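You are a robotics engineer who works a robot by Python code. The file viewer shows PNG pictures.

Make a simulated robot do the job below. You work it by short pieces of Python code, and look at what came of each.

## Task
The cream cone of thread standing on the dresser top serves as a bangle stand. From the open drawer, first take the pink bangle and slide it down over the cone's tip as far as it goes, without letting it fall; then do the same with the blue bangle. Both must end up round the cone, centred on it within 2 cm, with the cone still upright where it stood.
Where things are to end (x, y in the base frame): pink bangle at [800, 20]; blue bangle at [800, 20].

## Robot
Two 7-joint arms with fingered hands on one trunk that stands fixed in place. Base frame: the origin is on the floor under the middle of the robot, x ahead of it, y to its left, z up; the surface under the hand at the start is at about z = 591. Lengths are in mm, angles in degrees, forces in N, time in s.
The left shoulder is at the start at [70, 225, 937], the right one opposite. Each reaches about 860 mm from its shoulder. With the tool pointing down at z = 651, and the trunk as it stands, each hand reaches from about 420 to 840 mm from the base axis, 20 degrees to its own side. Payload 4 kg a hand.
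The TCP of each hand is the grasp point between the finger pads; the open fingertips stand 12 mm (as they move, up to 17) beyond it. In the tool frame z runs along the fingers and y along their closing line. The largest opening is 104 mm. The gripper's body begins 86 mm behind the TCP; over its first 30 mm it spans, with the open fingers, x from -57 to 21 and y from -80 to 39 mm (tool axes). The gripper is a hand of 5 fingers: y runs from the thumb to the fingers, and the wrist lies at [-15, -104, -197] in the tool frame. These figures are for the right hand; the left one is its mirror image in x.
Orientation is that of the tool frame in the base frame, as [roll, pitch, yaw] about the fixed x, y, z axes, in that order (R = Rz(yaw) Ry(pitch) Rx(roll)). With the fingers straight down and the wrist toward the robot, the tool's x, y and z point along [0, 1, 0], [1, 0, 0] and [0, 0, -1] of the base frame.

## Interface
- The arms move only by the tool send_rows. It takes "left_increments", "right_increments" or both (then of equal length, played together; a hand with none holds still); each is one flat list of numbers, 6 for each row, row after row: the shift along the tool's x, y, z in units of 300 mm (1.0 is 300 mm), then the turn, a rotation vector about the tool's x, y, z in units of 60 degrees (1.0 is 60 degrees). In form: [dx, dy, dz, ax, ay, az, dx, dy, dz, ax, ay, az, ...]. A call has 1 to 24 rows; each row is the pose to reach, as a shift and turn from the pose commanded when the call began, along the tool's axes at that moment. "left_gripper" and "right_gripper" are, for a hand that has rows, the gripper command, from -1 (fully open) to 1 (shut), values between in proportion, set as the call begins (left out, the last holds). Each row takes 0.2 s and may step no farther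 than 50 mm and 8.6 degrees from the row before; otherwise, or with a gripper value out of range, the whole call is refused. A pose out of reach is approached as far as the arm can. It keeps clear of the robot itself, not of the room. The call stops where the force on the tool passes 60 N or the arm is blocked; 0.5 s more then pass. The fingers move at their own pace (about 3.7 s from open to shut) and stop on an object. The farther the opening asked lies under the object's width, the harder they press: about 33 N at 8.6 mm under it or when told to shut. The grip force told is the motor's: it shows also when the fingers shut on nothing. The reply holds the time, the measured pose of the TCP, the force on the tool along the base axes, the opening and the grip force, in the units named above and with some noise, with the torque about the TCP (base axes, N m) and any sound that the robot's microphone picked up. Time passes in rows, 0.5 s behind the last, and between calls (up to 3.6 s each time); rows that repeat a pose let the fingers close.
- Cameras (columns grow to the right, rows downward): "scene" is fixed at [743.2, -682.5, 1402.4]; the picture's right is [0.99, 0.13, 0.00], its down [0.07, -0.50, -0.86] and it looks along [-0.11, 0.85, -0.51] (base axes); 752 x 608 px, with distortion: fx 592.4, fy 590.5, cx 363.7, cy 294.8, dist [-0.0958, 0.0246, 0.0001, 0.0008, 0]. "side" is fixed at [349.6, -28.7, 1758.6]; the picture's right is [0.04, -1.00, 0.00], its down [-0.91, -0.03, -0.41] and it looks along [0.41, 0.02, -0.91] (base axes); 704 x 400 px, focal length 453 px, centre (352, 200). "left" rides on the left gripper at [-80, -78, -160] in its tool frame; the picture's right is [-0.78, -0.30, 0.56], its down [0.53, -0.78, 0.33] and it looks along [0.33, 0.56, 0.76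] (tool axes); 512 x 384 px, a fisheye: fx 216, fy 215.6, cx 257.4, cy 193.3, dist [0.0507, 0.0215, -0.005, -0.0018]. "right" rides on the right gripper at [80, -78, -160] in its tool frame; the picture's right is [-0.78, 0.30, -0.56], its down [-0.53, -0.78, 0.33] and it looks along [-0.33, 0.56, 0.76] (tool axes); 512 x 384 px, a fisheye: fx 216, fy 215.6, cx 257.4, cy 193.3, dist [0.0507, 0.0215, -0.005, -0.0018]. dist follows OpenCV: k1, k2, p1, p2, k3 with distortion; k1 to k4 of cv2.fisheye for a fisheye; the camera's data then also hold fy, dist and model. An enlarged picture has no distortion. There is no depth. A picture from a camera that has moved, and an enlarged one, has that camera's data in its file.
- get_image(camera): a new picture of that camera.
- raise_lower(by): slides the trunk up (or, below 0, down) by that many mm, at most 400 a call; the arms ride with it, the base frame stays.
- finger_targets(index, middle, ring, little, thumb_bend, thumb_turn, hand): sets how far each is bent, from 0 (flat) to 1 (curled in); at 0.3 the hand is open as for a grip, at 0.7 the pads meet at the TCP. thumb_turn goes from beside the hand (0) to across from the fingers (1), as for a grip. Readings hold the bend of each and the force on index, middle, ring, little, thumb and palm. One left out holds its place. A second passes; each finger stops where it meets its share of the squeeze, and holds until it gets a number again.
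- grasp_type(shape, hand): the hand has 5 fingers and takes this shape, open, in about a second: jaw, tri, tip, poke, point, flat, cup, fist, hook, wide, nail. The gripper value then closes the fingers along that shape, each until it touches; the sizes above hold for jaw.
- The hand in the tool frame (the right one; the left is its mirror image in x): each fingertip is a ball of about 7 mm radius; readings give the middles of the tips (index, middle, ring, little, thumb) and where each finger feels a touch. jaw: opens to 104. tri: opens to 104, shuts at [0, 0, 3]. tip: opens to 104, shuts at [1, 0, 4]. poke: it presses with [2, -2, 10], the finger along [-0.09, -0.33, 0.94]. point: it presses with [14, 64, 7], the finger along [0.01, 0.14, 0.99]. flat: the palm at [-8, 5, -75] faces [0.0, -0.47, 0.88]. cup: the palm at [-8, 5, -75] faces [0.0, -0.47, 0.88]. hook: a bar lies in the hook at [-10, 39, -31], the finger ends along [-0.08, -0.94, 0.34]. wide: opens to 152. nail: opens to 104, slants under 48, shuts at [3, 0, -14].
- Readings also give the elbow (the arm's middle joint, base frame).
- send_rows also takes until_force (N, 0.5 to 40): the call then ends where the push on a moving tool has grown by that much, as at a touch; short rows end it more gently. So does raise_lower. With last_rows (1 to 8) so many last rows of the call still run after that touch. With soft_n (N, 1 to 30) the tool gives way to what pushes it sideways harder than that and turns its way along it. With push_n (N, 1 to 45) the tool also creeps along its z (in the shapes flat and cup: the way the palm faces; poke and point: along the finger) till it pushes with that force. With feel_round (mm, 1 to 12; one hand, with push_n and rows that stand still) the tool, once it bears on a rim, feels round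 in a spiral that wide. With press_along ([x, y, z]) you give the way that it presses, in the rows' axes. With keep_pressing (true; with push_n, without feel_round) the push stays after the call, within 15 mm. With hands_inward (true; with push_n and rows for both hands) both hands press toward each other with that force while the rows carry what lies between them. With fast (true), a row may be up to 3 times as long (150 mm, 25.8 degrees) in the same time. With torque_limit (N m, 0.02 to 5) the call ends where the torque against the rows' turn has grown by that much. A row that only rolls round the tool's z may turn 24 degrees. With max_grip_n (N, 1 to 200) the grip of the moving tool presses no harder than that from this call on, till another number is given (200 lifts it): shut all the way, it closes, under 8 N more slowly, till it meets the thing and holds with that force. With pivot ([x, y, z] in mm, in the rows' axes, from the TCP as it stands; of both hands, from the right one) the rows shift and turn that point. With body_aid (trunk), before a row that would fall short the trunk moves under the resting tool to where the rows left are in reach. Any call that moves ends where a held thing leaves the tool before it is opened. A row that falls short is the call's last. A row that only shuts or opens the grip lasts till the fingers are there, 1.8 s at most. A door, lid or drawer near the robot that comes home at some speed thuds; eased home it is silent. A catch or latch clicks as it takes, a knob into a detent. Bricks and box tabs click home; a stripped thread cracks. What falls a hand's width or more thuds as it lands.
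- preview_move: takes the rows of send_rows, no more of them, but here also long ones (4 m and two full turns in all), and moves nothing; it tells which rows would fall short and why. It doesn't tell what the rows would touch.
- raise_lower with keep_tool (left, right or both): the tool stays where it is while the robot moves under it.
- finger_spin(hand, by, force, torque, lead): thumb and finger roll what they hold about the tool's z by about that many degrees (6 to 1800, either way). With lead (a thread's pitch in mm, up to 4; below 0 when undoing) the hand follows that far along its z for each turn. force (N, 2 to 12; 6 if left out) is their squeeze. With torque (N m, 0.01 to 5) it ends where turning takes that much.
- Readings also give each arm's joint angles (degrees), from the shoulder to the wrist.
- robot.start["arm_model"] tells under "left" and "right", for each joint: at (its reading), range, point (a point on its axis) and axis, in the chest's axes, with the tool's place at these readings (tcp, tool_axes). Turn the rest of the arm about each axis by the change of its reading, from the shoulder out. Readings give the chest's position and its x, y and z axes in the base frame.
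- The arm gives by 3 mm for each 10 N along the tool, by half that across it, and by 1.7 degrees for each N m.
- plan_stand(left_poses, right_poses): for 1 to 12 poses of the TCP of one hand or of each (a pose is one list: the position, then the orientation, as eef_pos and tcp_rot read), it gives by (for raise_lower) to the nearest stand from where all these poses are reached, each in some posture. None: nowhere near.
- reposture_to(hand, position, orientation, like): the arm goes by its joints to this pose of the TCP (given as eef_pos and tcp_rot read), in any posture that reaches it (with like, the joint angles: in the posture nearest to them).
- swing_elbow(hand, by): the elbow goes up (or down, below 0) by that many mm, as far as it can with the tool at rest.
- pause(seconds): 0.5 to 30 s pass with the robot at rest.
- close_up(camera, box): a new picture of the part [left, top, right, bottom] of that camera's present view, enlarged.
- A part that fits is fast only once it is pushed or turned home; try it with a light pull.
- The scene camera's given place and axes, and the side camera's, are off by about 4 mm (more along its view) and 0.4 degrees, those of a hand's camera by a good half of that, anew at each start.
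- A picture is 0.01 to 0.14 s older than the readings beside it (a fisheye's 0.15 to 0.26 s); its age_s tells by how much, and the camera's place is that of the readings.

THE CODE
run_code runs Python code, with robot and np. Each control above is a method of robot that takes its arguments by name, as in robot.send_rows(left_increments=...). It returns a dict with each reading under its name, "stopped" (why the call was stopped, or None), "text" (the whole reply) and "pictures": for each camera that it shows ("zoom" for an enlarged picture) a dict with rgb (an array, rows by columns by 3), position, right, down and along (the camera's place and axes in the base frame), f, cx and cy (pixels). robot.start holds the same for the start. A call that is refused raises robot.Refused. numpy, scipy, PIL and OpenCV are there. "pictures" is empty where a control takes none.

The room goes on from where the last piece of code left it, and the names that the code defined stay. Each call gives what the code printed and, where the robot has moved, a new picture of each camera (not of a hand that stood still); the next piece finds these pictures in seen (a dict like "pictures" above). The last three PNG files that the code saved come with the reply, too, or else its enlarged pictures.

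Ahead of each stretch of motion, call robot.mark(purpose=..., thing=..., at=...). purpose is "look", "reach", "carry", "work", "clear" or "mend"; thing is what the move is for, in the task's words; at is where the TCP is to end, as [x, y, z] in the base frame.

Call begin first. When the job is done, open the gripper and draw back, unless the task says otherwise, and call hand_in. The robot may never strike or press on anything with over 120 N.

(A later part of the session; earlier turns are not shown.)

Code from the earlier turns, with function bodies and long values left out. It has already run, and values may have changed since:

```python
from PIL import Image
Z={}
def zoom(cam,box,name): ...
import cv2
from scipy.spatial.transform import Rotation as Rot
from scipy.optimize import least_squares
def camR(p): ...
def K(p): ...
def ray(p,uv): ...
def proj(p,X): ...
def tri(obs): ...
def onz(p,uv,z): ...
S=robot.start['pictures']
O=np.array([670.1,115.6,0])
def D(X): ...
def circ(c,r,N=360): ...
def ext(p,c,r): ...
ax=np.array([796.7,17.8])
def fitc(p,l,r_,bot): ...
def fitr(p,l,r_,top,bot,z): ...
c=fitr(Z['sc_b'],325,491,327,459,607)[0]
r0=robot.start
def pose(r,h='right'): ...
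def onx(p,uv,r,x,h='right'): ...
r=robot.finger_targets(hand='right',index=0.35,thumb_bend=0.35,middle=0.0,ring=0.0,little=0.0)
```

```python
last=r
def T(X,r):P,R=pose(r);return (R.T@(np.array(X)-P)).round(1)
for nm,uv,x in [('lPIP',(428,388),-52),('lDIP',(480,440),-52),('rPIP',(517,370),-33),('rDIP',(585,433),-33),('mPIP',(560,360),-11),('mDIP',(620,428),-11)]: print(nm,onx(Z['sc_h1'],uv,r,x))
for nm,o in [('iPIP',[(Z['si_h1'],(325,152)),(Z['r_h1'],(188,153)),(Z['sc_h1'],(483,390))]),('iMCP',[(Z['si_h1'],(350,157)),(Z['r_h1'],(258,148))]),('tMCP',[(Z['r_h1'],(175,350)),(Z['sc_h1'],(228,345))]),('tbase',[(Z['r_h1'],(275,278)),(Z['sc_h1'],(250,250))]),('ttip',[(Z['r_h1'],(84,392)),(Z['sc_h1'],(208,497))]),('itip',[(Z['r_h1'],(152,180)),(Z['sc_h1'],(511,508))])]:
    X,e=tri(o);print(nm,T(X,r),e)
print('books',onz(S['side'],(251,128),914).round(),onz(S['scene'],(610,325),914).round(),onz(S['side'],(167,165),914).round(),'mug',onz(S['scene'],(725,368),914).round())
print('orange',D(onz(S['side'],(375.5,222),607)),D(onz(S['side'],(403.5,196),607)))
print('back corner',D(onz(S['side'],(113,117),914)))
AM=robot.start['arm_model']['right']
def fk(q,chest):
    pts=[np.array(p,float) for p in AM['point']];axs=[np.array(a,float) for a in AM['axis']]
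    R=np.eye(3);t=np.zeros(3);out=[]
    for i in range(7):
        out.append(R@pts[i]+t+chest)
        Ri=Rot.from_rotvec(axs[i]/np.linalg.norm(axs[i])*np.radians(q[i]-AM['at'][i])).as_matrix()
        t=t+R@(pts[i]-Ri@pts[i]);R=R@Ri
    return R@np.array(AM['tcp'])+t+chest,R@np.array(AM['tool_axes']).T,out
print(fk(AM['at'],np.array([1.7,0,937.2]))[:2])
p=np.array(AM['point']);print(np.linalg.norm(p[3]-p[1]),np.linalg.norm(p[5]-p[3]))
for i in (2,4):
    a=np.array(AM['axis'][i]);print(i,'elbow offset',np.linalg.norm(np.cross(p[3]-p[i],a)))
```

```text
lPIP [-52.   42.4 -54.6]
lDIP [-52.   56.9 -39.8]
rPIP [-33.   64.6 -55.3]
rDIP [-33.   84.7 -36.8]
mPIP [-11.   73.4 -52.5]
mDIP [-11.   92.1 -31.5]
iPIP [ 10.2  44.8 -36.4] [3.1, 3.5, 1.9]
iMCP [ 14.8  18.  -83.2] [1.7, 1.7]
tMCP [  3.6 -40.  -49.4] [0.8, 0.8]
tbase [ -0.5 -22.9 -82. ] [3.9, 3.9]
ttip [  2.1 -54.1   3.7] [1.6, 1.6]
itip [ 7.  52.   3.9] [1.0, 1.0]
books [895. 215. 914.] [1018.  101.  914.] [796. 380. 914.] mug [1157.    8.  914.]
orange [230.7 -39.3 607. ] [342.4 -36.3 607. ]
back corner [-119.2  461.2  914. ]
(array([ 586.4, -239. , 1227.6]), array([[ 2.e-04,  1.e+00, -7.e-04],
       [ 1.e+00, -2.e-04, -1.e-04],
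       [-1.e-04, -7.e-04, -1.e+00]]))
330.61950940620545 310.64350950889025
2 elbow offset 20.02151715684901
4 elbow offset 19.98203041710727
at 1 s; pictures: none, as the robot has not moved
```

```python
def caps(a,b,ra,rb,nm):
    a=np.array(a,float);b=np.array(b,float);N=max(2,int(np.linalg.norm(b-a)/5)+1)
    return [(*(a+(b-a)*t),ra+(rb-ra)*t,nm) for t in np.linspace(0,1,N)]
def handmodel(it=(6.3,52.6,4.4),tt=(1.5,-54.2,2.5)):
    H=[]
    for nm,ch in [('index',[(13,24,-83),(10,46,-38),(8,it[1],-14),it]),('middle',[(-10,31,-81),(-11,73,-52),(-11,92,-31),(-11.5,103,-15.4)]),('ring',[(-30,28,-81),(-33,65,-55),(-33,85,-37),(-33,96,-24.4)]),('little',[(-48,18,-82),(-52,42,-55),(-52,57,-40),(-51,72,-31)])]:
        rr=[10,10,9,7]
        for i in range(3):H+=caps(ch[i],ch[i+1],rr[i],rr[i+1],nm)
    H+=caps((1,-25,-85),(3,-35,-62),17,16,'thenar')+caps((3,-40,-51),(2,-50,-19),11,10,'thumb')+caps((2,-50,-19),tt,9,7,'thumb')
    for x in (-44,-25,-8,8): H+=caps((x,15,-90),(x*0.6-6,-45,-118),14,20,'palm')
    H+=caps((-15,-66,-141),(-15,-104,-197),38,50,'wrist')
    H+=caps((80,-80,-168),(80,-80,-170),30,30,'cam')+caps((20,-80,-165),(70,-80,-165),12,12,'cam')
    return np.array([h[:4] for h in H]),np.array([h[4] for h in H])
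HM,HN=handmodel()
ang=np.radians(-45.2);u=np.array([np.cos(ang),np.sin(ang),0]);n=np.array([-u[1],u[0],0]);zz=np.array([0,0,1.])
def toD(X):X=np.atleast_2d(X)-O;return np.c_[X@u,X@n,X[:,2]]
def W(a,b,z):return O+a*u+b*n+z*zz
BOX={'wall':([-50,-280,580],[-35,200,701]),'upfront':([-46,2,729],[850,400,890]),'rail':([-60,20,703],[850,400,740]),'mould':([-125,-37,878],[900,460,902]),'top':([-120,-24,900],[900,460,915]),'knob':([108,-27,790],[146,3,828]),'front':([-48,-300,560],[850,-278,723]),'floor':([-50,-290,570],[850,200,591]),'rollers':([-30,-268,591],[420,-222,648]),'post':([-105,-5,0],[-50,50,890])}
RINGS={'pink':np.array([670,114,599.]),'blue':np.array([725.6,6,599.]),'or1':W(230.7,-39.3,599),'or2':W(342,-36,599)}
CONE=np.array([797.,17.8])
def envd(Xw,rings=None):
    X=toD(Xw);out={}
    for k,(lo,hi) in BOX.items():
        q=np.maximum(np.array(lo)-X,X-np.array(hi));out[k]=np.linalg.norm(np.maximum(q,0),axis=1)+np.minimum(q.max(1),0)
    for k,c in RINGS.items():
        if rings is not None and k not in rings: continue
        d=np.atleast_2d(Xw)-c;q=np.c_[abs(np.hypot(d[:,0],d[:,1])-34)-3.5,abs(d[:,2])-8];out[k]=np.linalg.norm(np.maximum(q,0),axis=1)+np.minimum(q.max(1),0)
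    Xw=np.atleast_2d(Xw);rr=np.hypot(*(Xw[:,:2]-CONE).T)
    prof=np.r_[np.c_[np.linspace(32,21.3,40),np.linspace(926,1019,40)],np.c_[np.linspace(21.3,11.2,6),np.linspace(1019,1024,6)],np.c_[np.linspace(11.2,0,6),np.full(6,1030)]]
    out['cone']=np.min(np.hypot(rr[:,None]-prof[:,0],Xw[:,2:3]-prof[:,1]),1)
    return out
def clear(P,R,top=7,rings=None,skip=()):
    Xw=HM[:,:3]@R.T+P;o=envd(Xw,rings);L=[]
    for k,d in o.items():
        if k in skip: continue
        d=d-HM[:,3];i=d.argmin();L.append((round(float(d[i]),1),k,str(HN[i])))
    return sorted(L)[:top]
C0=np.array([4,-0.8,4.2]);EY=np.array([4.5,89,2.]);EY/=np.linalg.norm(EY)
def gripR(phi,b,pitch=0,ey=None):
    ey=EY if ey is None else ey
    up=np.array([np.sin(np.radians(b)),0,-np.cos(np.radians(b))]);up-=ey*(up@ey);up/=np.linalg.norm(up)
    G=np.c_[np.cross(ey,up),ey,up]
    wy=np.array([np.cos(np.radians(phi)),np.sin(np.radians(phi)),0]);wx=np.cross(wy,zz)
    return Rot.from_rotvec(wx*np.radians(pitch)).as_matrix()@np.c_[wx,wy,zz]@G.T
def gp(c,phi,b,pitch=0):
    R=gripR(phi,b,pitch);return np.array(c,float)-R@C0,R
def eul(R):return Rot.from_matrix(R).as_euler('xyz',degrees=True)
for b in (25,28,31):
    for phi in (35,25,18):
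        print(b,phi,'pink',clear(*gp(RINGS['pink']+[0,0,1],phi,b)))
    P,R=gp([*CONE,945],-30,b);d=envd(HM[:,:3]@R.T+P)['cone']-HM[:,3]
    print(b,'cone',{str(k):round(float(d[HN==k].min()),1) for k in set(HN)})
    P,R=gp(RINGS['blue']+[0,0,1],20,b);d=envd(HM[:,:3]@R.T+P)['floor']-HM[:,3]
    print(b,'floor',{str(k):round(float(d[HN==k].min()),1) for k in set(HN)})
for phi in (35,25,10,-5,-20,-30,-45): print(phi,'blue',clear(*gp(RINGS['blue']+[0,0,1],phi,28)))
```

```text
25 35 pink [(2.5, 'floor', 'thumb'), (6.7, 'pink', 'thumb'), (7.1, 'rail', 'palm'), (20.0, 'wall', 'thumb'), (22.6, 'upfront', 'palm'), (29.1, 'blue', 'little'), (50.2, 'knob', 'wrist')]
25 25 pink [(2.5, 'floor', 'thumb'), (6.7, 'pink', 'thumb'), (11.0, 'wall', 'thumb'), (12.1, 'rail', 'palm'), (18.9, 'blue', 'little'), (25.4, 'upfront', 'palm'), (44.4, 'post', 'cam')]
25 18 pink [(2.5, 'floor', 'thumb'), (5.0, 'wall', 'thumb'), (6.7, 'pink', 'thumb'), (12.2, 'blue', 'little'), (14.6, 'rail', 'index'), (27.3, 'upfront', 'palm'), (38.2, 'post', 'cam')]
25 cone {'cam': 93.6, 'thenar': 5.6, 'little': 50.0, 'middle': 26.3, 'index': 7.4, 'palm': 8.4, 'wrist': 56.8, 'thumb': 10.8, 'ring': 39.9}
25 floor {'cam': 157.2, 'thenar': 52.6, 'little': 10.6, 'middle': 13.1, 'index': 2.7, 'palm': 60.1, 'wrist': 94.6, 'thumb': 2.5, 'ring': 12.2}
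28 35 pink [(2.5, 'floor', 'thumb'), (6.7, 'pink', 'thumb'), (9.2, 'rail', 'palm'), (20.0, 'wall', 'thumb'), (25.1, 'upfront', 'palm'), (25.6, 'blue', 'little'), (50.6, 'knob', 'wrist')]
28 25 pink [(2.5, 'floor', 'thumb'), (6.7, 'pink', 'thumb'), (11.0, 'wall', 'thumb'), (14.5, 'rail', 'index'), (14.9, 'blue', 'little'), (28.2, 'upfront', 'palm'), (50.1, 'post', 'thumb')]
28 18 pink [(2.5, 'floor', 'thumb'), (5.0, 'wall', 'thumb'), (6.7, 'pink', 'thumb'), (8.7, 'blue', 'little'), (17.0, 'rail', 'index'), (30.2, 'upfront', 'palm'), (44.6, 'post', 'thumb')]
28 cone {'cam': 93.7, 'thenar': 7.4, 'little': 51.1, 'middle': 29.2, 'index': 9.9, 'palm': 11.0, 'wrist': 58.9, 'thumb': 11.6, 'ring': 42.4}
28 floor {'cam': 154.2, 'thenar': 51.1, 'little': 7.0, 'middle': 11.6, 'index': 2.7, 'palm': 55.6, 'wrist': 90.6, 'thumb': 2.5, 'ring': 9.5}
31 35 pink [(2.5, 'floor', 'thumb'), (6.7, 'pink', 'thumb'), (11.4, 'rail', 'palm'), (20.0, 'wall', 'thumb'), (21.9, 'blue', 'little'), (27.8, 'upfront', 'palm'), (52.1, 'knob', 'wrist')]
31 25 pink [(2.5, 'floor', 'thumb'), (6.7, 'pink', 'thumb'), (11.0, 'wall', 'thumb'), (11.2, 'blue', 'little'), (16.8, 'rail', 'index'), (31.0, 'upfront', 'palm'), (50.1, 'post', 'thumb')]
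31 18 pink [(2.5, 'floor', 'thumb'), (5.0, 'blue', 'little'), (5.0, 'wall', 'thumb'), (6.7, 'pink', 'thumb'), (19.7, 'rail', 'index'), (33.2, 'upfront', 'palm'), (44.6, 'post', 'thumb')]
31 cone {'cam': 94.1, 'thenar': 9.2, 'little': 51.7, 'middle': 32.0, 'index': 11.9, 'palm': 14.0, 'wrist': 61.2, 'thumb': 12.3, 'ring': 44.8}
31 floor {'cam': 150.8, 'thenar': 49.5, 'little': 3.4, 'middle': 10.1, 'index': 2.7, 'palm': 50.9, 'wrist': 86.1, 'thumb': 2.5, 'ring': 6.8}
35 blue [(2.5, 'floor', 'thumb'), (5.2, 'or1', 'little'), (6.7, 'blue', 'thumb'), (36.2, 'rail', 'index'), (41.2, 'upfront', 'palm'), (60.4, 'knob', 'cam'), (74.2, 'front', 'wrist')]
25 blue [(-3.4, 'or1', 'little'), (2.5, 'floor', 'thumb'), (6.7, 'blue', 'thumb'), (41.8, 'rail', 'index'), (46.0, 'upfront', 'palm'), (58.9, 'knob', 'cam'), (62.3, 'front', 'wrist')]
10 blue [(-2.4, 'or1', 'little'), (2.5, 'floor', 'thumb'), (6.7, 'blue', 'thumb'), (50.4, 'rail', 'index'), (51.9, 'front', 'wrist'), (52.6, 'upfront', 'index'), (56.1, 'knob', 'cam')]
-5 blue [(-3.8, 'or1', 'little'), (2.5, 'floor', 'thumb'), (6.7, 'blue', 'thumb'), (50.8, 'front', 'wrist'), (52.7, 'knob', 'cam'), (58.9, 'pink', 'thumb'), (59.4, 'rail', 'index')]
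-20 blue [(-6.1, 'or1', 'little'), (2.5, 'floor', 'thumb'), (6.7, 'blue', 'thumb'), (45.4, 'pink', 'thumb'), (49.1, 'knob', 'cam'), (52.0, 'upfront', 'cam'), (58.9, 'front', 'wrist')]
-30 blue [(-3.2, 'or1', 'ring'), (2.5, 'floor', 'thumb'), (6.7, 'blue', 'thumb'), (37.3, 'pink', 'thumb'), (39.6, 'upfront', 'cam'), (46.7, 'knob', 'cam'), (51.2, 'wall', 'wrist')]
-45 blue [(-4.0, 'or1', 'middle'), (2.5, 'floor', 'thumb'), (6.7, 'blue', 'thumb'), (19.5, 'upfront', 'cam'), (27.9, 'pink', 'thumb'), (30.2, 'wall', 'wrist'), (43.1, 'knob', 'cam')]
at 1 s; pictures: none, as the robot has not moved
```

```python
B=27
def pl(P,R):return [*map(float,P),*map(float,eul(R))]
Gp=gp(RINGS['pink']+[0,0,1],30,B);Gb=gp(RINGS['blue']+[0,0,1],45,B)
print(clear(*Gp));print(clear(*Gb))
print(robot.plan_stand(right_poses=[pl(*Gp)])['text']);print(robot.plan_stand(right_poses=[pl(*Gb)])['text'])
for phi in (0,-15,-30,-45):
    print(phi,robot.plan_stand(right_poses=[pl(*gp([*CONE,1055],phi,B)),pl(*gp([*CONE,940],phi,B))])['text'])
RG=np.array(AM['range'])
def ik(P,R,q0,cz,w=0.05):
    ch=np.array([1.7,0,cz]);q0=np.clip(q0,RG[:,0]+.01,RG[:,1]-.01)
    def f(q):
        p,Rr,_=fk(q,ch);return np.r_[p-P,200*Rot.from_matrix(Rr@R.T).as_rotvec(),w*(q-q0)]
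    s=least_squares(f,q0,bounds=(RG[:,0],RG[:,1]));return s.x,np.linalg.norm(s.fun[:6]),fk(s.x,ch)[2]
def armclear(el,wr):
    X=np.array(el)+np.linspace(0,1,20)[:,None]*(np.array(wr)-el);o=envd(X);return sorted((round(float(d.min()-50),0),k) for k,d in o.items())[:2]
for nm,G,czs in [('pink',Gp,(880,937,980)),('blue',Gb,(850,900,937)),('ctop',gp([*CONE,1055],-30,B),(1100,1170)),('cbot',gp([*CONE,942],-30,B),(1100,1170))]:
    wr=G[0]+G[1]@[-15,-104,-197]
    for cz in czs:
        print(nm,cz,'wrist',wr.round(),'dist',np.linalg.norm(wr-[71.5,-225,cz]).round())
        for q0 in ([80,20,-70,30,60,-60,0],[60,0,0,30,0,-40,0]):
            q,e,J=ik(*G,np.array(q0,float),cz);print('   ',q.round(),round(e,1),J[3].round(),armclear(J[3],J[5]))
```

```text
[(2.5, 'floor', 'thumb'), (6.7, 'pink', 'thumb'), (11.0, 'rail', 'palm'), (15.4, 'wall', 'thumb'), (21.3, 'blue', 'little'), (25.8, 'upfront', 'palm'), (52.8, 'post', 'cam')]
[(2.5, 'floor', 'thumb'), (6.7, 'blue', 'thumb'), (15.7, 'or1', 'little'), (30.5, 'rail', 'index'), (36.4, 'upfront', 'palm'), (59.9, 'knob', 'cam'), (73.1, 'pink', 'index')]
by: -100.0
by: None
0 by: None
-15 by: None
-30 by: None
-45 by: None
pink 880 wrist [627. -29. 771.] dist 599.0
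    [ 67.   2. -62.  49.  71. -52.  18.] 0.0 [ 380. -218.  762.] [(-7.0, 'front'), (59.0, 'wall')]
    [ 54. -21.  -0.  49.  19. -72.  -5.] 0.0 [ 332. -108.  714.] [(-38.0, 'front'), (-9.0, 'wall')]
pink 937 wrist [627. -29. 771.] dist 612.0
    [ 63.  -1. -62.  42.  72. -47.  11.] 0.0 [ 370. -203.  798.] [(11.0, 'front'), (63.0, 'knob')]
    [ 52. -20.   1.  42.  19. -64.  -9.] 0.0 [ 327. -111.  762.] [(-8.0, 'front'), (18.0, 'wall')]
pink 980 wrist [627. -29. 771.] dist 625.0
    [ 61.  -4. -60.  33.  74. -43.   2.] 0.0 [ 363. -182.  830.] [(26.0, 'front'), (63.0, 'knob')]
    [ 52. -20.   4.  33.  20. -57. -14.] 0.0 [ 330. -113.  807.] [(17.0, 'front'), (43.0, 'wall')]
blue 850 wrist [ 721. -143.  771.] dist 660.0
    [ 80.  -5. -46.   8.  86. -66. -33.] 12.3 [ 397. -184.  809.] [(16.0, 'front'), (82.0, 'rollers')]
    [ 80.  -8.  18.   7.  23. -69. -35.] 12.3 [ 397. -183.  809.] [(16.0, 'front'), (82.0, 'rollers')]
blue 900 wrist [ 721. -143.  771.] dist 668.0
    [ 76.  -5. -45.   7.  86. -61. -36.] 17.7 [ 393. -184.  834.] [(26.0, 'front'), (85.0, 'rollers')]
    [ 75.  -8.  19.   7.  24. -65. -39.] 17.7 [ 393. -183.  834.] [(26.0, 'front'), (85.0, 'rollers')]
blue 937 wrist [ 721. -143.  771.] dist 676.0
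    [ 73.  -5. -45.   7.  87. -58. -38.] 23.5 [ 389. -183.  853.] [(33.0, 'front'), (87.0, 'rollers')]
    [ 72.  -8.  19.   7.  24. -61. -41.] 23.5 [ 389. -183.  853.] [(33.0, 'front'), (87.0, 'rollers')]
ctop 1100 wrist [ 652.  -17. 1226.] dist 629.0
    [ 96.  -6. -67.  30.  47. -70.  78.] 0.1 [ 395. -171. 1144.] [(190.0, 'cone'), (272.0, 'top')]
    [ 87. -20.  -1.  30. -16. -75.  60.] 0.1 [ 382. -113. 1104.] [(190.0, 'cone'), (267.0, 'top')]
ctop 1170 wrist [ 652.  -17. 1226.] dist 619.0
    [ 88.  -3. -66.  38.  40. -68.  83.] 0.1 [ 400. -189. 1166.] [(190.0, 'cone'), (272.0, 'top')]
    [ 76. -21.  -0.  38. -20. -72.  59.] 0.1 [ 376. -108. 1116.] [(190.0, 'cone'), (269.0, 'top')]
cbot 1100 wrist [ 652.  -17. 1113.] dist 617.0
    [ 83.  -3. -66.  39.  37. -66.  85.] 0.1 [ 399. -192. 1070.] [(109.0, 'cone'), (165.0, 'top')]
    [ 71. -21.  -0.  39. -21. -69.  60.] 0.1 [ 370. -107. 1019.] [(109.0, 'cone'), (165.0, 'top')]
cbot 1170 wrist [ 652.  -17. 1113.] dist 619.0
    [ 77.  -3. -67.  38.  33. -60.  87.] 0.1 [ 393. -189. 1103.] [(109.0, 'cone'), (165.0, 'top')]
    [ 65. -21.  -1.  38. -23. -62.  61.] 0.1 [ 360. -109. 1058.] [(109.0, 'cone'), (165.0, 'top')]
at 1 s; pictures: scene, side
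```

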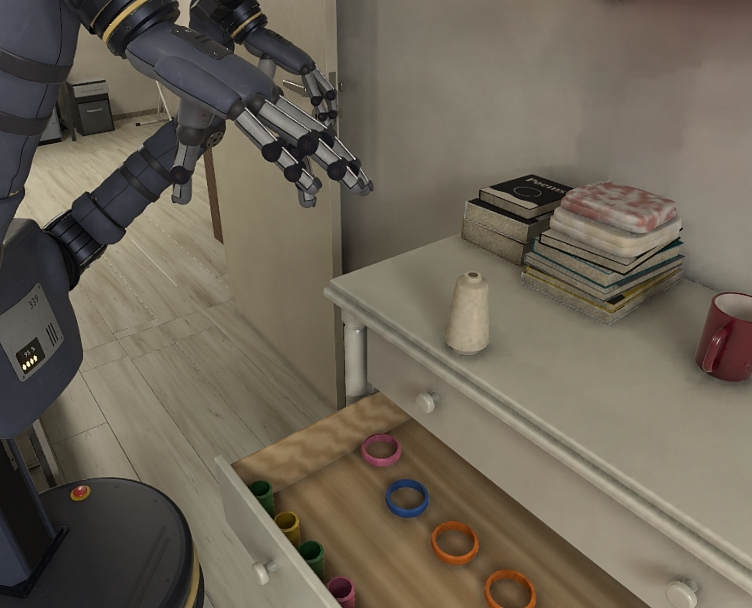

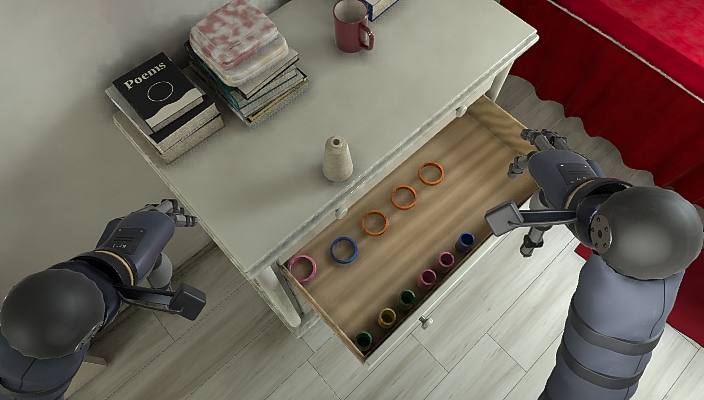

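```python
from scipy.interpolate import PchipInterpolator
def rows_from(P0,R0,poses):
    out=[]
    for P,R in poses: out+=list(R0.T@(P-P0)/300)+list(np.degrees(Rot.from_matrix(R0.T@R).as_rotvec())/60)
    return [float(x) for x in out]
def path(wps,N=None,step=42,astep=7.5,ease=0.5):
    Rr=wps[-1][1];V=np.array([np.r_[P,np.degrees(Rot.from_matrix(R@Rr.T).as_rotvec())] for P,R in wps])
    def ds(V):d=np.diff(V,axis=0);return np.maximum(np.linalg.norm(d[:,:3],axis=1)/step,np.linalg.norm(d[:,3:],axis=1)/astep)
    s=np.r_[0,np.cumsum(ds(V))];F=PchipInterpolator(s,V);Vd=F(np.linspace(0,s[-1],600));sd=np.r_[0,np.cumsum(ds(Vd))]
    if N is None:N=min(24,int(np.ceil(sd[-1]))+2)
    w=np.ones(N);w[0]=ease;w[-1]=ease*0.6
    if N>4:w[-2]=(1+ease)/2
    t=np.cumsum(w)/w.sum()*sd[-1];Vs=np.array([np.interp(t,sd,Vd[:,i]) for i in range(6)]).T
    return [(v[:3],Rot.from_rotvec(np.radians(v[3:])).as_matrix()@Rr) for v in Vs]
def show(r,h='right'):
    print('stopped',r['stopped'],'t',r['time_s'],'chest',r['chest position'])
    for l in r['text'].split('\n'):
        if l.startswith(h) or not (l.startswith(('left_','right_','time_s','chest','trunk'))):print(l)
def go(poses,h='right',**kw):
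    global last
    P0,R0=pose(last,h);last=robot.send_rows(**{h+'_increments':rows_from(P0,R0,poses)},**kw);show(last,h);return last
def prev(poses,h='right'):
    P0,R0=pose(last,h);print(robot.preview_move(**{h+'_increments':rows_from(P0,R0,poses)})['text'])
def check(poses,h='right',arm=True,**kw):
    q=np.array(last[h+'_joint angles'])
    for P,R in poses:
        s=''
        if arm:
            q,e,J=ik(P,R,q,last['chest position'][2]);s=f'{q.round()} {e:.0f} {armclear(J[3],J[5])[0]}'
        print(toD(P+R@C0)[0].round(),clear(P,R,3,**kw),s)
PH=28
P0=pose(last);print(toD(P0[0]))
wp=[P0,gp(W(90,-185,930),18,17),gp(W(35,-150,770),26,25),gp(W(25,-115,705),PH,B)]
ps=path(wp);check(ps);prev(ps)
rest=path([wp[-1],gp(W(18,-60,645),PH,B),gp(W(8,-14,625),PH,B),gp(RINGS['pink']+[0,0,16],PH,B),gp(RINGS['pink']+[0,0,1],PH,B)],step=20)
check(rest);prev(wp[1:]+rest)
for phi in (-15,-30):
    prev([gp([*CONE,1055-220],phi,B),gp([*CONE,940-220],phi,B)])
```

```text
[[ 191.93077194 -309.82251174 1227.8       ]]
[ 183. -298. 1207.] [(317.2, 'cone', 'index'), (367.1, 'top', 'index'), (369.5, 'mould', 'index')] [ 127.   13.  -43.   32.   49. -113.   11.] 0 (432.0, 'front')
[ 172. -281. 1173.] [(281.0, 'cone', 'index'), (329.0, 'top', 'index'), (331.1, 'mould', 'index')] [ 119.   16.  -40.   47.   52. -115.   18.] 0 (396.0, 'front')
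[ 160. -264. 1138.] [(244.8, 'cone', 'middle'), (289.7, 'top', 'middle'), (293.1, 'mould', 'index')] [ 112.   18.  -38.   57.   55. -115.   24.] 0 (364.0, 'front')
[ 148. -249. 1103.] [(208.5, 'cone', 'middle'), (250.7, 'top', 'middle'), (253.9, 'mould', 'middle')] [ 105.   19.  -36.   65.   57. -114.   28.] 0 (333.0, 'front')
[ 136. -234. 1068.] [(175.2, 'cone', 'middle'), (212.2, 'top', 'middle'), (214.8, 'mould', 'middle')] [  99.   20.  -35.   72.   58. -112.   32.] 0 (305.0, 'front')
[ 124. -220. 1033.] [(146.8, 'cone', 'middle'), (174.4, 'top', 'middle'), (176.2, 'mould', 'middle')] [  93.   20.  -34.   78.   59. -110.   34.] 0 (278.0, 'front')
[ 112. -207.  997.] [(124.7, 'cone', 'middle'), (138.1, 'top', 'middle'), (138.4, 'mould', 'middle')] [  87.   20.  -33.   82.   59. -107.   36.] 0 (255.0, 'front')
[ 100. -195.  961.] [(102.0, 'mould', 'middle'), (104.2, 'top', 'middle'), (104.7, 'cone', 'middle')] [  82.   20.  -33.   86.   59. -104.   37.] 0 (235.0, 'front')
[  88. -183.  924.] [(69.1, 'mould', 'middle'), (76.0, 'top', 'middle'), (86.4, 'cone', 'middle')] [  76.   20.  -33.   89.   58. -100.   37.] 0 (217.0, 'front')
[  76. -174.  888.] [(48.3, 'mould', 'middle'), (61.3, 'top', 'middle'), (79.1, 'cone', 'middle')] [ 71.  20. -33.  92.  58. -96.  37.] 0 (198.0, 'front')
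[  63. -167.  850.] [(41.6, 'mould', 'middle'), (59.7, 'knob', 'middle'), (62.7, 'top', 'middle')] [ 65.  20. -34.  93.  58. -92.  36.] 0 (178.0, 'front')
[  50. -161.  813.] [(40.7, 'knob', 'middle'), (53.9, 'mould', 'middle'), (69.7, 'upfront', 'middle')] [ 60.  20. -34.  94.  57. -88.  34.] 0 (156.0, 'front')
[  37. -152.  776.] [(31.9, 'knob', 'middle'), (59.2, 'upfront', 'middle'), (73.1, 'mould', 'middle')] [ 56.  19. -35.  94.  56. -84.  33.] 0 (130.0, 'front')
[  29. -137.  741.] [(36.8, 'knob', 'middle'), (43.1, 'upfront', 'middle'), (55.0, 'wall', 'thumb')] [ 53.  17. -37.  91.  55. -79.  30.] 0 (100.0, 'front')
[  26. -121.  715.] [(27.1, 'upfront', 'middle'), (40.5, 'wall', 'thumb'), (43.7, 'knob', 'middle')] [ 52.  16. -38.  87.  55. -75.  27.] 0 (77.0, 'front')
[  25. -115.  705.] [(23.5, 'upfront', 'middle'), (37.8, 'wall', 'thumb'), (38.2, 'rail', 'middle')] [ 51.  15. -38.  85.  55. -74.  26.] 0 (68.0, 'front')
every row is in reach
right fingertips at the last pose, as now bent (base frame): [[653.0, 40.0, 705.0], [709.0, 39.0, 715.0], [713.0, 16.0, 713.0], [698.0, -13.0, 711.0], [558.0, -9.0, 704.0]]
[  25. -111.  697.] [(24.0, 'upfront', 'middle'), (33.7, 'rail', 'middle'), (37.4, 'wall', 'thumb')] [ 52.  16. -41.  83.  56. -71.  26.] 0 (65.0, 'front')
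[  24. -101.  683.] [(24.3, 'upfront', 'middle'), (25.3, 'rail', 'middle'), (36.5, 'wall', 'thumb')] [ 52.  14. -42.  80.  55. -69.  25.] 0 (52.0, 'front')
[ 23. -89. 670.] [(22.3, 'rail', 'middle'), (26.1, 'upfront', 'middle'), (35.2, 'wall', 'thumb')] [ 52.  12. -43.  77.  55. -67.  23.] 0 (40.0, 'front')
[ 21. -77. 658.] [(19.7, 'rail', 'middle'), (26.2, 'upfront', 'middle'), (33.3, 'wall', 'thumb')] [ 52.  10. -43.  73.  54. -65.  22.] 0 (29.0, 'front')
[ 19. -63. 647.] [(17.9, 'rail', 'middle'), (27.9, 'upfront', 'middle'), (31.1, 'wall', 'thumb')] [ 53.   8. -44.  69.  54. -63.  20.] 0 (21.0, 'front')
[ 16. -48. 639.] [(14.0, 'rail', 'middle'), (25.6, 'pink', 'index'), (25.8, 'upfront', 'index')] [ 54.   6. -44.  64.  54. -61.  19.] 0 (15.0, 'front')
[ 13. -32. 633.] [(10.9, 'rail', 'middle'), (15.3, 'upfront', 'index'), (19.7, 'pink', 'index')] [ 55.   3. -45.  58.  54. -59.  17.] 0 (12.0, 'front')
[  9. -16. 626.] [(7.1, 'rail', 'index'), (9.7, 'upfront', 'palm'), (13.8, 'pink', 'index')] [ 57.  -0. -45.  53.  54. -57.  15.] 0 (10.0, 'front')
[  2.  -3. 618.] [(0.3, 'rail', 'index'), (10.5, 'upfront', 'palm'), (11.9, 'pink', 'index')] [ 58.  -3. -45.  47.  54. -55.  13.] 0 (9.0, 'front')
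[  1.  -1. 605.] [(7.8, 'floor', 'thumb'), (8.0, 'pink', 'thumb'), (8.1, 'rail', 'index')] [ 58.  -4. -45.  45.  55. -53.  12.] 0 (2.0, 'front')
[  1.  -1. 600.] [(2.5, 'floor', 'thumb'), (6.7, 'pink', 'thumb'), (12.1, 'rail', 'palm')] [ 57.  -4. -45.  44.  55. -53.  11.] 0 (-1.0, 'front')
every row is in reach
right fingertips at the last pose, as now bent (base frame): [[717.0, 137.0, 600.0], [773.0, 136.0, 610.0], [777.0, 113.0, 608.0], [762.0, 84.0, 605.0], [622.0, 88.0, 599.0]]
every row is in reach
right fingertips at the last pose, as now bent (base frame): [[848.0, 2.0, 720.0], [888.0, -37.0, 730.0], [875.0, -56.0, 728.0], [845.0, -68.0, 726.0], [745.0, 30.0, 719.0]]
every row is in reach
right fingertips at the last pose, as now bent (base frame): [[842.0, -11.0, 720.0], [871.0, -59.0, 730.0], [853.0, -74.0, 728.0], [821.0, -77.0, 726.0], [750.0, 43.0, 719.0]]
at 1 s; pictures: scene, side
```

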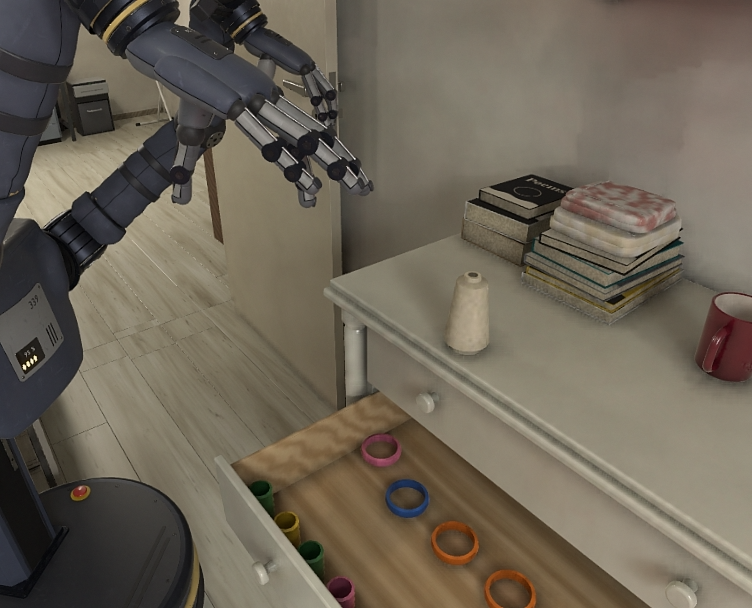

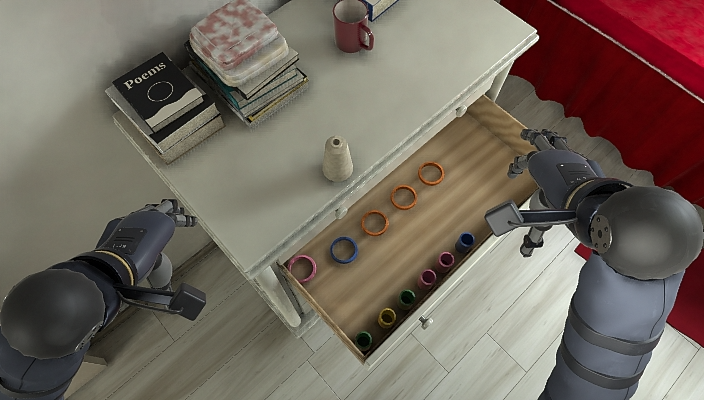

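```python
robot.mark(purpose='reach',thing='pink bangle',at=[670,114,605])
wp=[pose(last),gp(W(85,-195,930),18,17),gp(W(35,-158,770),26,25),gp(W(25,-118,700),PH,B)]
r=go(path(wp));print(wp[-1][0],eul(wp[-1][1]))
p=robot.get_image(camera='right')['pictures']['right'];c=proj(p,RINGS['pink'])[0];print(c)
zoom('right',[int(c[0]-40),int(c[1]-40),int(c[0]+40),int(c[1]+40)],'r_p1')
zoom('right',[int(c[0]-100),max(0,int(c[1]-130)),int(c[0]+100),int(c[1]+70)],'r_p1w')
```

```text
stopped None t 5.0 chest [0.4, 0.4, 937.3]
right_eef_pos: [606.3, 9.9, 700.0]
right_tcp_rot: [-179.6, -26.8, 114.8]
right_contact_force: [-0.2, -0.8, 0.4]
right_moment: [-0.03, 0.03, 0.05]
right_gripper_width: 91.2
right_grip_force: 0.1
right_shape: fingers
right_bend: [0.35, 0.0, 0.0, 0.0, 0.32, 1.0]
right_finger forces: [0.1, 0.0, 0.0, 0.0, 0.1, 0.0]
right_fingertips: [[6.3, 52.6, 4.4], [-10.8, 106.1, -19.3], [-33.0, 96.3, -24.4], [-53.6, 75.7, -35.6], [0.9, -52.6, 2.4]]
right_joint angles: [60.0, 23.1, -55.3, 84.8, 65.2, -62.9, 32.3]
right_elbow: [345.2, -338.5, 792.7]
right joints allow a turn about the tool's z of: [120.0, -90.0]
[607.01546674  10.08782227 701.92480229] [-179.81205176  -26.99062171  114.75214318]
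[224.718621   185.75687725]
r_p1 (512, 512, 3) {'position': array([536.1, -22.6, 880.8]), 'right': array([ 0.6657, -0.7324,  0.1432]), 'down': array([-0.572 , -0.624 , -0.5322]), 'along': array([ 0.4792,  0.2724, -0.8344]), 'f': 1319.1, 'cx': 470.2, 'cy': 310.0, 'age_s': 0.182}
r_p1w (512, 512, 3) {'position': array([536.1, -22.6, 880.8]), 'right': array([ 0.6657, -0.7324,  0.1432]), 'down': array([-0.572 , -0.624 , -0.5322]), 'along': array([ 0.4792,  0.2724, -0.8344]), 'f': 444.6, 'cx': 352.0, 'cy': 365.6, 'age_s': 0.182}
at 5 s; pictures: scene, right, side, r_p1.png, r_p1w.png
```

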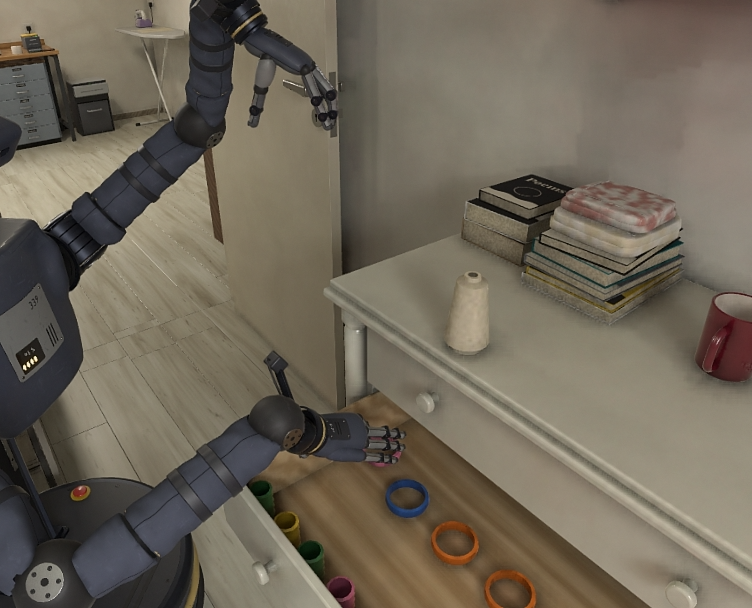

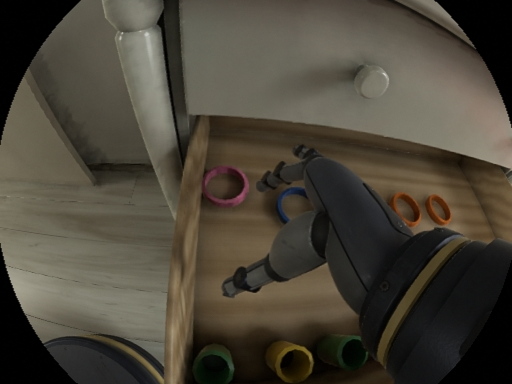

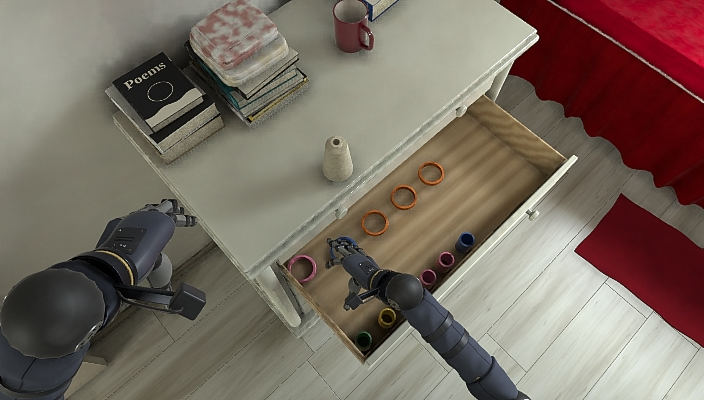

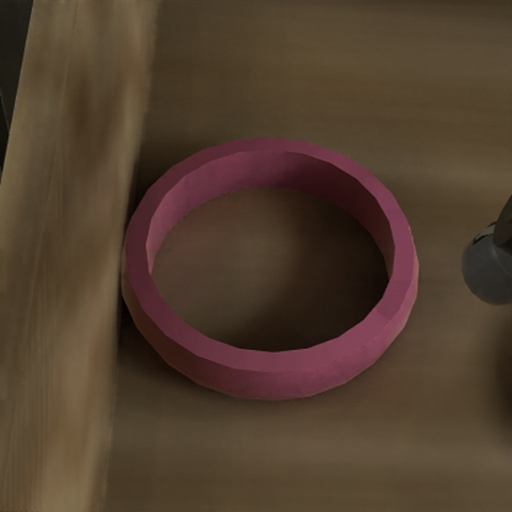

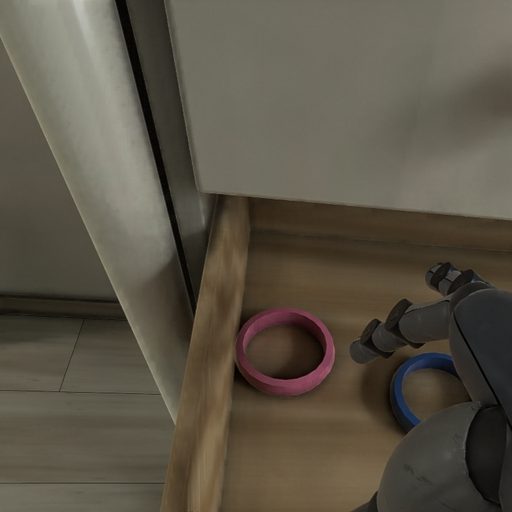

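```python
print('pink',fitr(Z['r_p1'],146,395,150,352,607))
for uv in [(250,231),(380,240),(505,250)]:print('back',toD(onz(Z['r_p1w'],uv,591)).round())
for uv in [(148,100),(108,480)]:print('side',toD(onz(Z['r_p1'],uv,591)).round(1))
X=tri([(Z['si_e'],(388,166)),(Z['sc_e'],(331,427)),(Z['r_p1w'],(199,191))]);print(toD(X[0]),X[1],toD(Z['r_p1w']['position']))
q=np.array(last['right_joint angles']);p_,R_,J=fk(q,np.array(last['chest position']));print(p_,J[3],J[5])
p=zoom('scene',[0,340,420,608],'sc_arm')
im=p['rgb'].copy()
for t in np.linspace(0,1,7):
    X=J[3]+(J[5]-J[3])*t;c=proj(p,X)[0];d=(X-p['position'])@p['along'];cv2.circle(im,tuple(int(v) for v in c),int(40*p['f']/d),(0,255,0),1)
Image.fromarray(im).save('sc_arm.png')
P,R=pose(last)
for t in last['right_fingertips']:print(proj(Z['r_p1w'],P+R@t))
```

```text
pink (array([670.4, 113.5,  30.7]), array([ 0.1, -0.1, -0.1,  0.1]))
back [[-35. 135. 591.]]
back [[ 88. 137. 591.]]
back [[216. 138. 591.]]
side [[-34.6  57.7 591. ]]
side [[-33.9 -58.7 591. ]]
[[-44.55880983   3.09717079 730.8       ]] [1.0, 0.5, 1.1] [[   3.64169165 -192.46292651  880.8       ]]
[606.4046478   10.77987044 702.20344856] [ 344.3788886  -338.94126451  792.27458141] [ 555.74299426 -125.74395577  872.1009452 ]
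sc_arm (605, 752, 3) {'position': array([ 743.2, -682.5, 1402.4]), 'right': array([0.9915, 0.1299, 0.    ]), 'down': array([ 0.0658, -0.502 , -0.8623]), 'along': array([-0.112 ,  0.855 , -0.5063]), 'f': 1002.5, 'cx': 654.3, 'cy': 32.9, 'age_s': 0.07}
[[362.16238566 351.58773372]]
[[439.17361509 277.9585873 ]]
[[471.8889874  310.22085301]]
[[510.67717034 352.74462983]]
[[297.21053478 572.40488576]]
at 5 s; pictures: sc_arm.png
```

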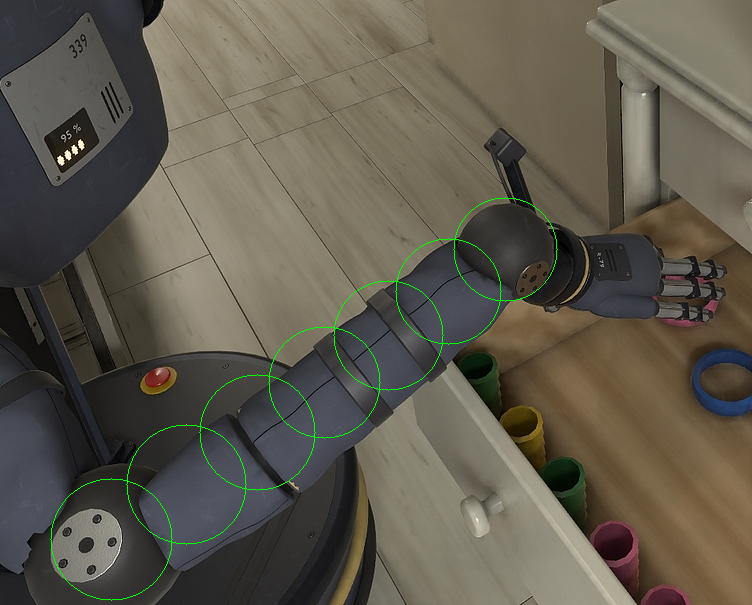

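```python
g=robot.get_image(camera='right');print(g.keys());print(g['text'][:1500])
RINGS['pink']=np.array([670.4,113.5,599.])
BOX['rail']=([-60,20,712],[850,400,740]);BOX['back']=([-50,134,580],[850,150,701])
C0=np.array([3.6,0,4.0]);EY=np.array([5.2,89,2.]);EY/=np.linalg.norm(EY)
HM,HN=handmodel((6.3,52.6,4.4),(0.9,-52.6,2.4))
rest=path([pose(last),gp(W(18,-62,648),PH,B),gp(W(7,-17,626),PH,B),gp(RINGS['pink']+[0,0,17],PH,B)],step=22)
check(rest)
```

```text
dict_keys(['stopped', 'text', 'taken', 'pictures'])
taken
[  25. -112.  691.] [(29.5, 'upfront', 'middle'), (36.9, 'rail', 'middle'), (38.0, 'wall', 'thumb')] [ 60.  22. -56.  83.  65. -62.  32.] 0 (73.0, 'front')
[ 24. -98. 677.] [(27.9, 'upfront', 'middle'), (31.6, 'rail', 'middle'), (36.6, 'wall', 'thumb')] [ 59.  20. -56.  80.  64. -60.  30.] 0 (59.0, 'front')
[ 22. -84. 664.] [(27.2, 'upfront', 'middle'), (27.5, 'rail', 'middle'), (34.5, 'wall', 'thumb')] [ 59.  17. -57.  76.  63. -58.  29.] 0 (47.0, 'front')
[ 19. -69. 652.] [(25.2, 'rail', 'middle'), (26.8, 'upfront', 'middle'), (31.8, 'wall', 'thumb')] [ 59.  15. -58.  71.  63. -57.  27.] 0 (37.0, 'front')
[ 16. -52. 642.] [(21.6, 'rail', 'middle'), (26.7, 'upfront', 'middle'), (28.6, 'wall', 'thumb')] [ 60.  11. -58.  66.  63. -55.  26.] 0 (29.0, 'front')
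[ 12. -35. 635.] [(17.7, 'upfront', 'index'), (19.3, 'rail', 'middle'), (21.1, 'pink', 'index')] [ 61.   8. -58.  60.  63. -53.  23.] 0 (24.0, 'front')
[  7. -18. 626.] [(11.2, 'upfront', 'palm'), (13.1, 'pink', 'index'), (13.7, 'rail', 'index')] [ 62.   4. -59.  54.  64. -52.  21.] 0 (21.0, 'front')
[  3.  -6. 619.] [(7.7, 'rail', 'index'), (10.0, 'pink', 'index'), (11.0, 'upfront', 'palm')] [ 62.   1. -58.  49.  65. -50.  19.] 0 (18.0, 'front')
[  2.  -1. 616.] [(7.0, 'rail', 'index'), (10.9, 'pink', 'index'), (11.9, 'upfront', 'palm')] [ 62.   0. -58.  47.  65. -49.  18.] 0 (17.0, 'front')
at 5 s; pictures: none, as the robot has not moved
```

```python
tgt=gp(W(11,-30,632),PH,B)
r=go(path([pose(last),gp(W(19,-69,652),PH,B),tgt],step=26));print(tgt[0])
p=robot.get_image(camera='right')['pictures']['right'];c=proj(p,RINGS['pink'])[0];print(c)
zoom('right',[int(c[0]-70),int(c[1]-55),int(c[0]+70),int(c[1]+85)],'r_p2')
q=np.array(last['right_joint angles']);p_,R_,J=fk(q,np.array(last['chest position']));print(p_,armclear(J[3],J[5]))
```

```text
stopped None t 6.7 chest [0.5, 0.5, 937.3]
right_eef_pos: [658.6, 81.7, 635.4]
right_tcp_rot: [-179.5, -26.9, 114.2]
right_contact_force: [0.1, -0.1, -0.3]
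right_moment: [0.01, -0.03, 0.0]
right_gripper_width: 91.2
right_grip_force: 0.1
right_shape: fingers
right_bend: [0.35, 0.0, 0.0, 0.0, 0.32, 1.0]
right_finger forces: [0.0, 0.0, 0.1, 0.0, 0.0, 0.0]
right_fingertips: [[6.3, 52.6, 4.4], [-10.8, 106.1, -19.3], [-33.0, 96.3, -24.4], [-53.6, 75.7, -35.6], [0.9, -52.6, 2.4]]
right_joint angles: [60.9, 6.7, -57.7, 58.4, 63.3, -53.3, 22.2]
right_elbow: [362.8, -245.6, 787.8]
right joints allow a turn about the tool's z of: [80.0, -40.0]
[658.65316204  82.0880334  633.93164562]
[236.18526903 218.8789639 ]
r_p2 (512, 512, 3) {'position': array([588.7,  50. , 814.3]), 'right': array([ 0.662 , -0.7358,  0.1426]), 'down': array([-0.5754, -0.6208, -0.5324]), 'along': array([ 0.4803,  0.2704, -0.8344]), 'f': 702.5, 'cx': 338.6, 'cy': 104.6, 'age_s': 0.182}
[658.61094784  82.00337791 636.23294069] [(24.0, 'front'), (87.0, 'wall')]
at 7 s; pictures: scene, right, side, r_p2.png
```

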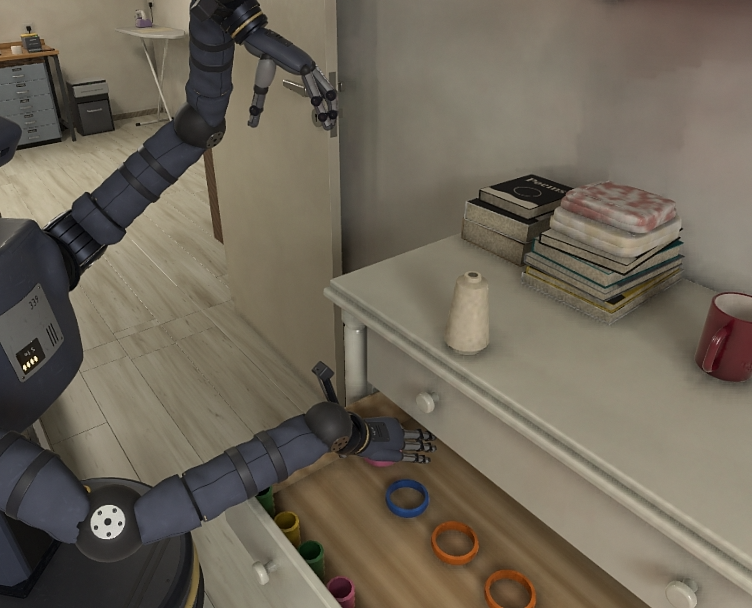

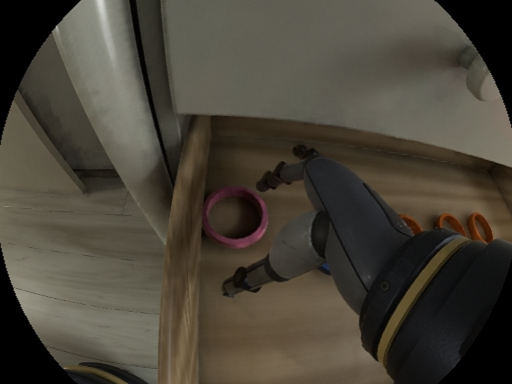

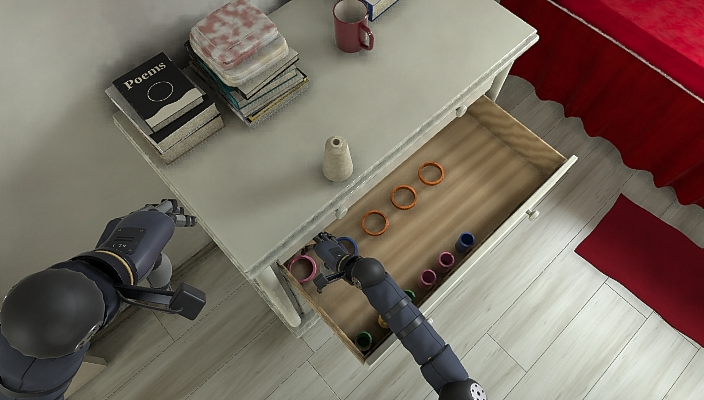

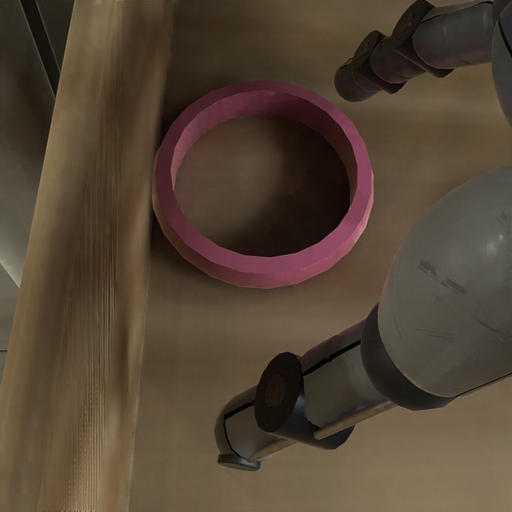

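```python
for z in (603,607,611):print(z,fitr(Z['r_p2'],172,358,91,257,z),fitr(Z['r_p1'],146,395,150,352,z)[0])
P,R=pose(last)
im=Z['r_p2']['rgb'].copy();im=np.clip(im*1.6,0,255).astype(np.uint8)
def drawtips(im,p,r,h='right'):
    P,R=pose(r,h)
    for t in r[h+'_fingertips']:
        X=P+R@t;c=proj(p,X)[0];d=(X-p['position'])@p['along'];cv2.circle(im,tuple(int(round(v)) for v in c),int(7*p['f']/d),(0,255,0),1)
drawtips(im,Z['r_p2'],last);Image.fromarray(im).save('ov.png')
```

```text
603 (array([673.6, 118.1,  31. ]), array([ 0., -0., -0.,  0.])) [672.3 115.4  31.2]
607 (array([672. , 116.9,  30.4]), array([ 0., -0., -0.,  0.])) [670.4 113.5  30.7]
611 (array([670.4, 115.6,  29.8]), array([ 0., -0., -0.,  0.])) [668.4 111.5  30.3]
at 7 s; pictures: ov.png
```

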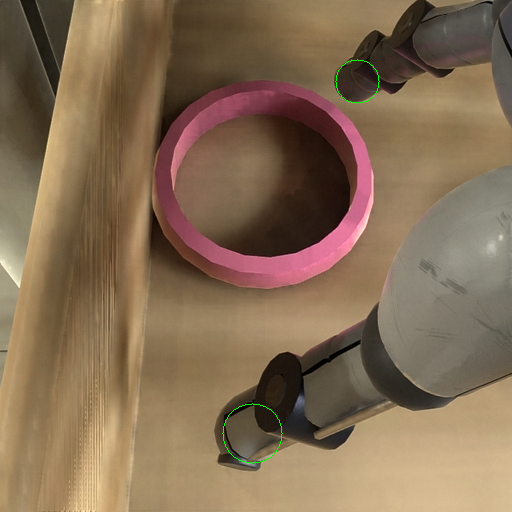

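```python
def ringmask(im,col):
    im=cv2.GaussianBlur(im,(3,3),0).astype(float)+1;R_,G_,B_=im[...,0],im[...,1],im[...,2]
    m=((R_>1.45*G_)&(B_>1.03*G_)) if col=='pink' else ((B_>1.5*R_)&(B_>1.25*G_))
    m=cv2.morphologyEx(m.astype(np.uint8),cv2.MORPH_OPEN,np.ones((3,3),np.uint8));return m
def drawring(im,p,c,R=np.eye(3),ri=30.5,ro=37.5):
    for dz,rr,col in [(8,ri,(0,255,0)),(-8,ri,(255,255,0)),(0,ro,(0,255,255))]:
        q=proj(p,circ([0,0,dz],rr,90)@R.T+c)
        for a in q: cv2.circle(im,(int(round(a[0])),int(round(a[1]))),1,col,-1)
p=zoom('right',[166,163,306,303],'r_p3')
im=np.clip(p['rgb']*1.6,0,255).astype(np.uint8);drawring(im,p,np.array([672,116.9,599]));Image.fromarray(im).save('ov.png')
```

```text
r_p3 (512, 512, 3) {'position': array([588.7,  50. , 814.3]), 'right': array([ 0.662 , -0.7358,  0.1426]), 'down': array([-0.5754, -0.6208, -0.5324]), 'along': array([ 0.4803,  0.2704, -0.8344]), 'f': 702.5, 'cx': 338.6, 'cy': 104.6, 'age_s': 0.182}
at 7 s; pictures: r_p3.png, ov.png
```

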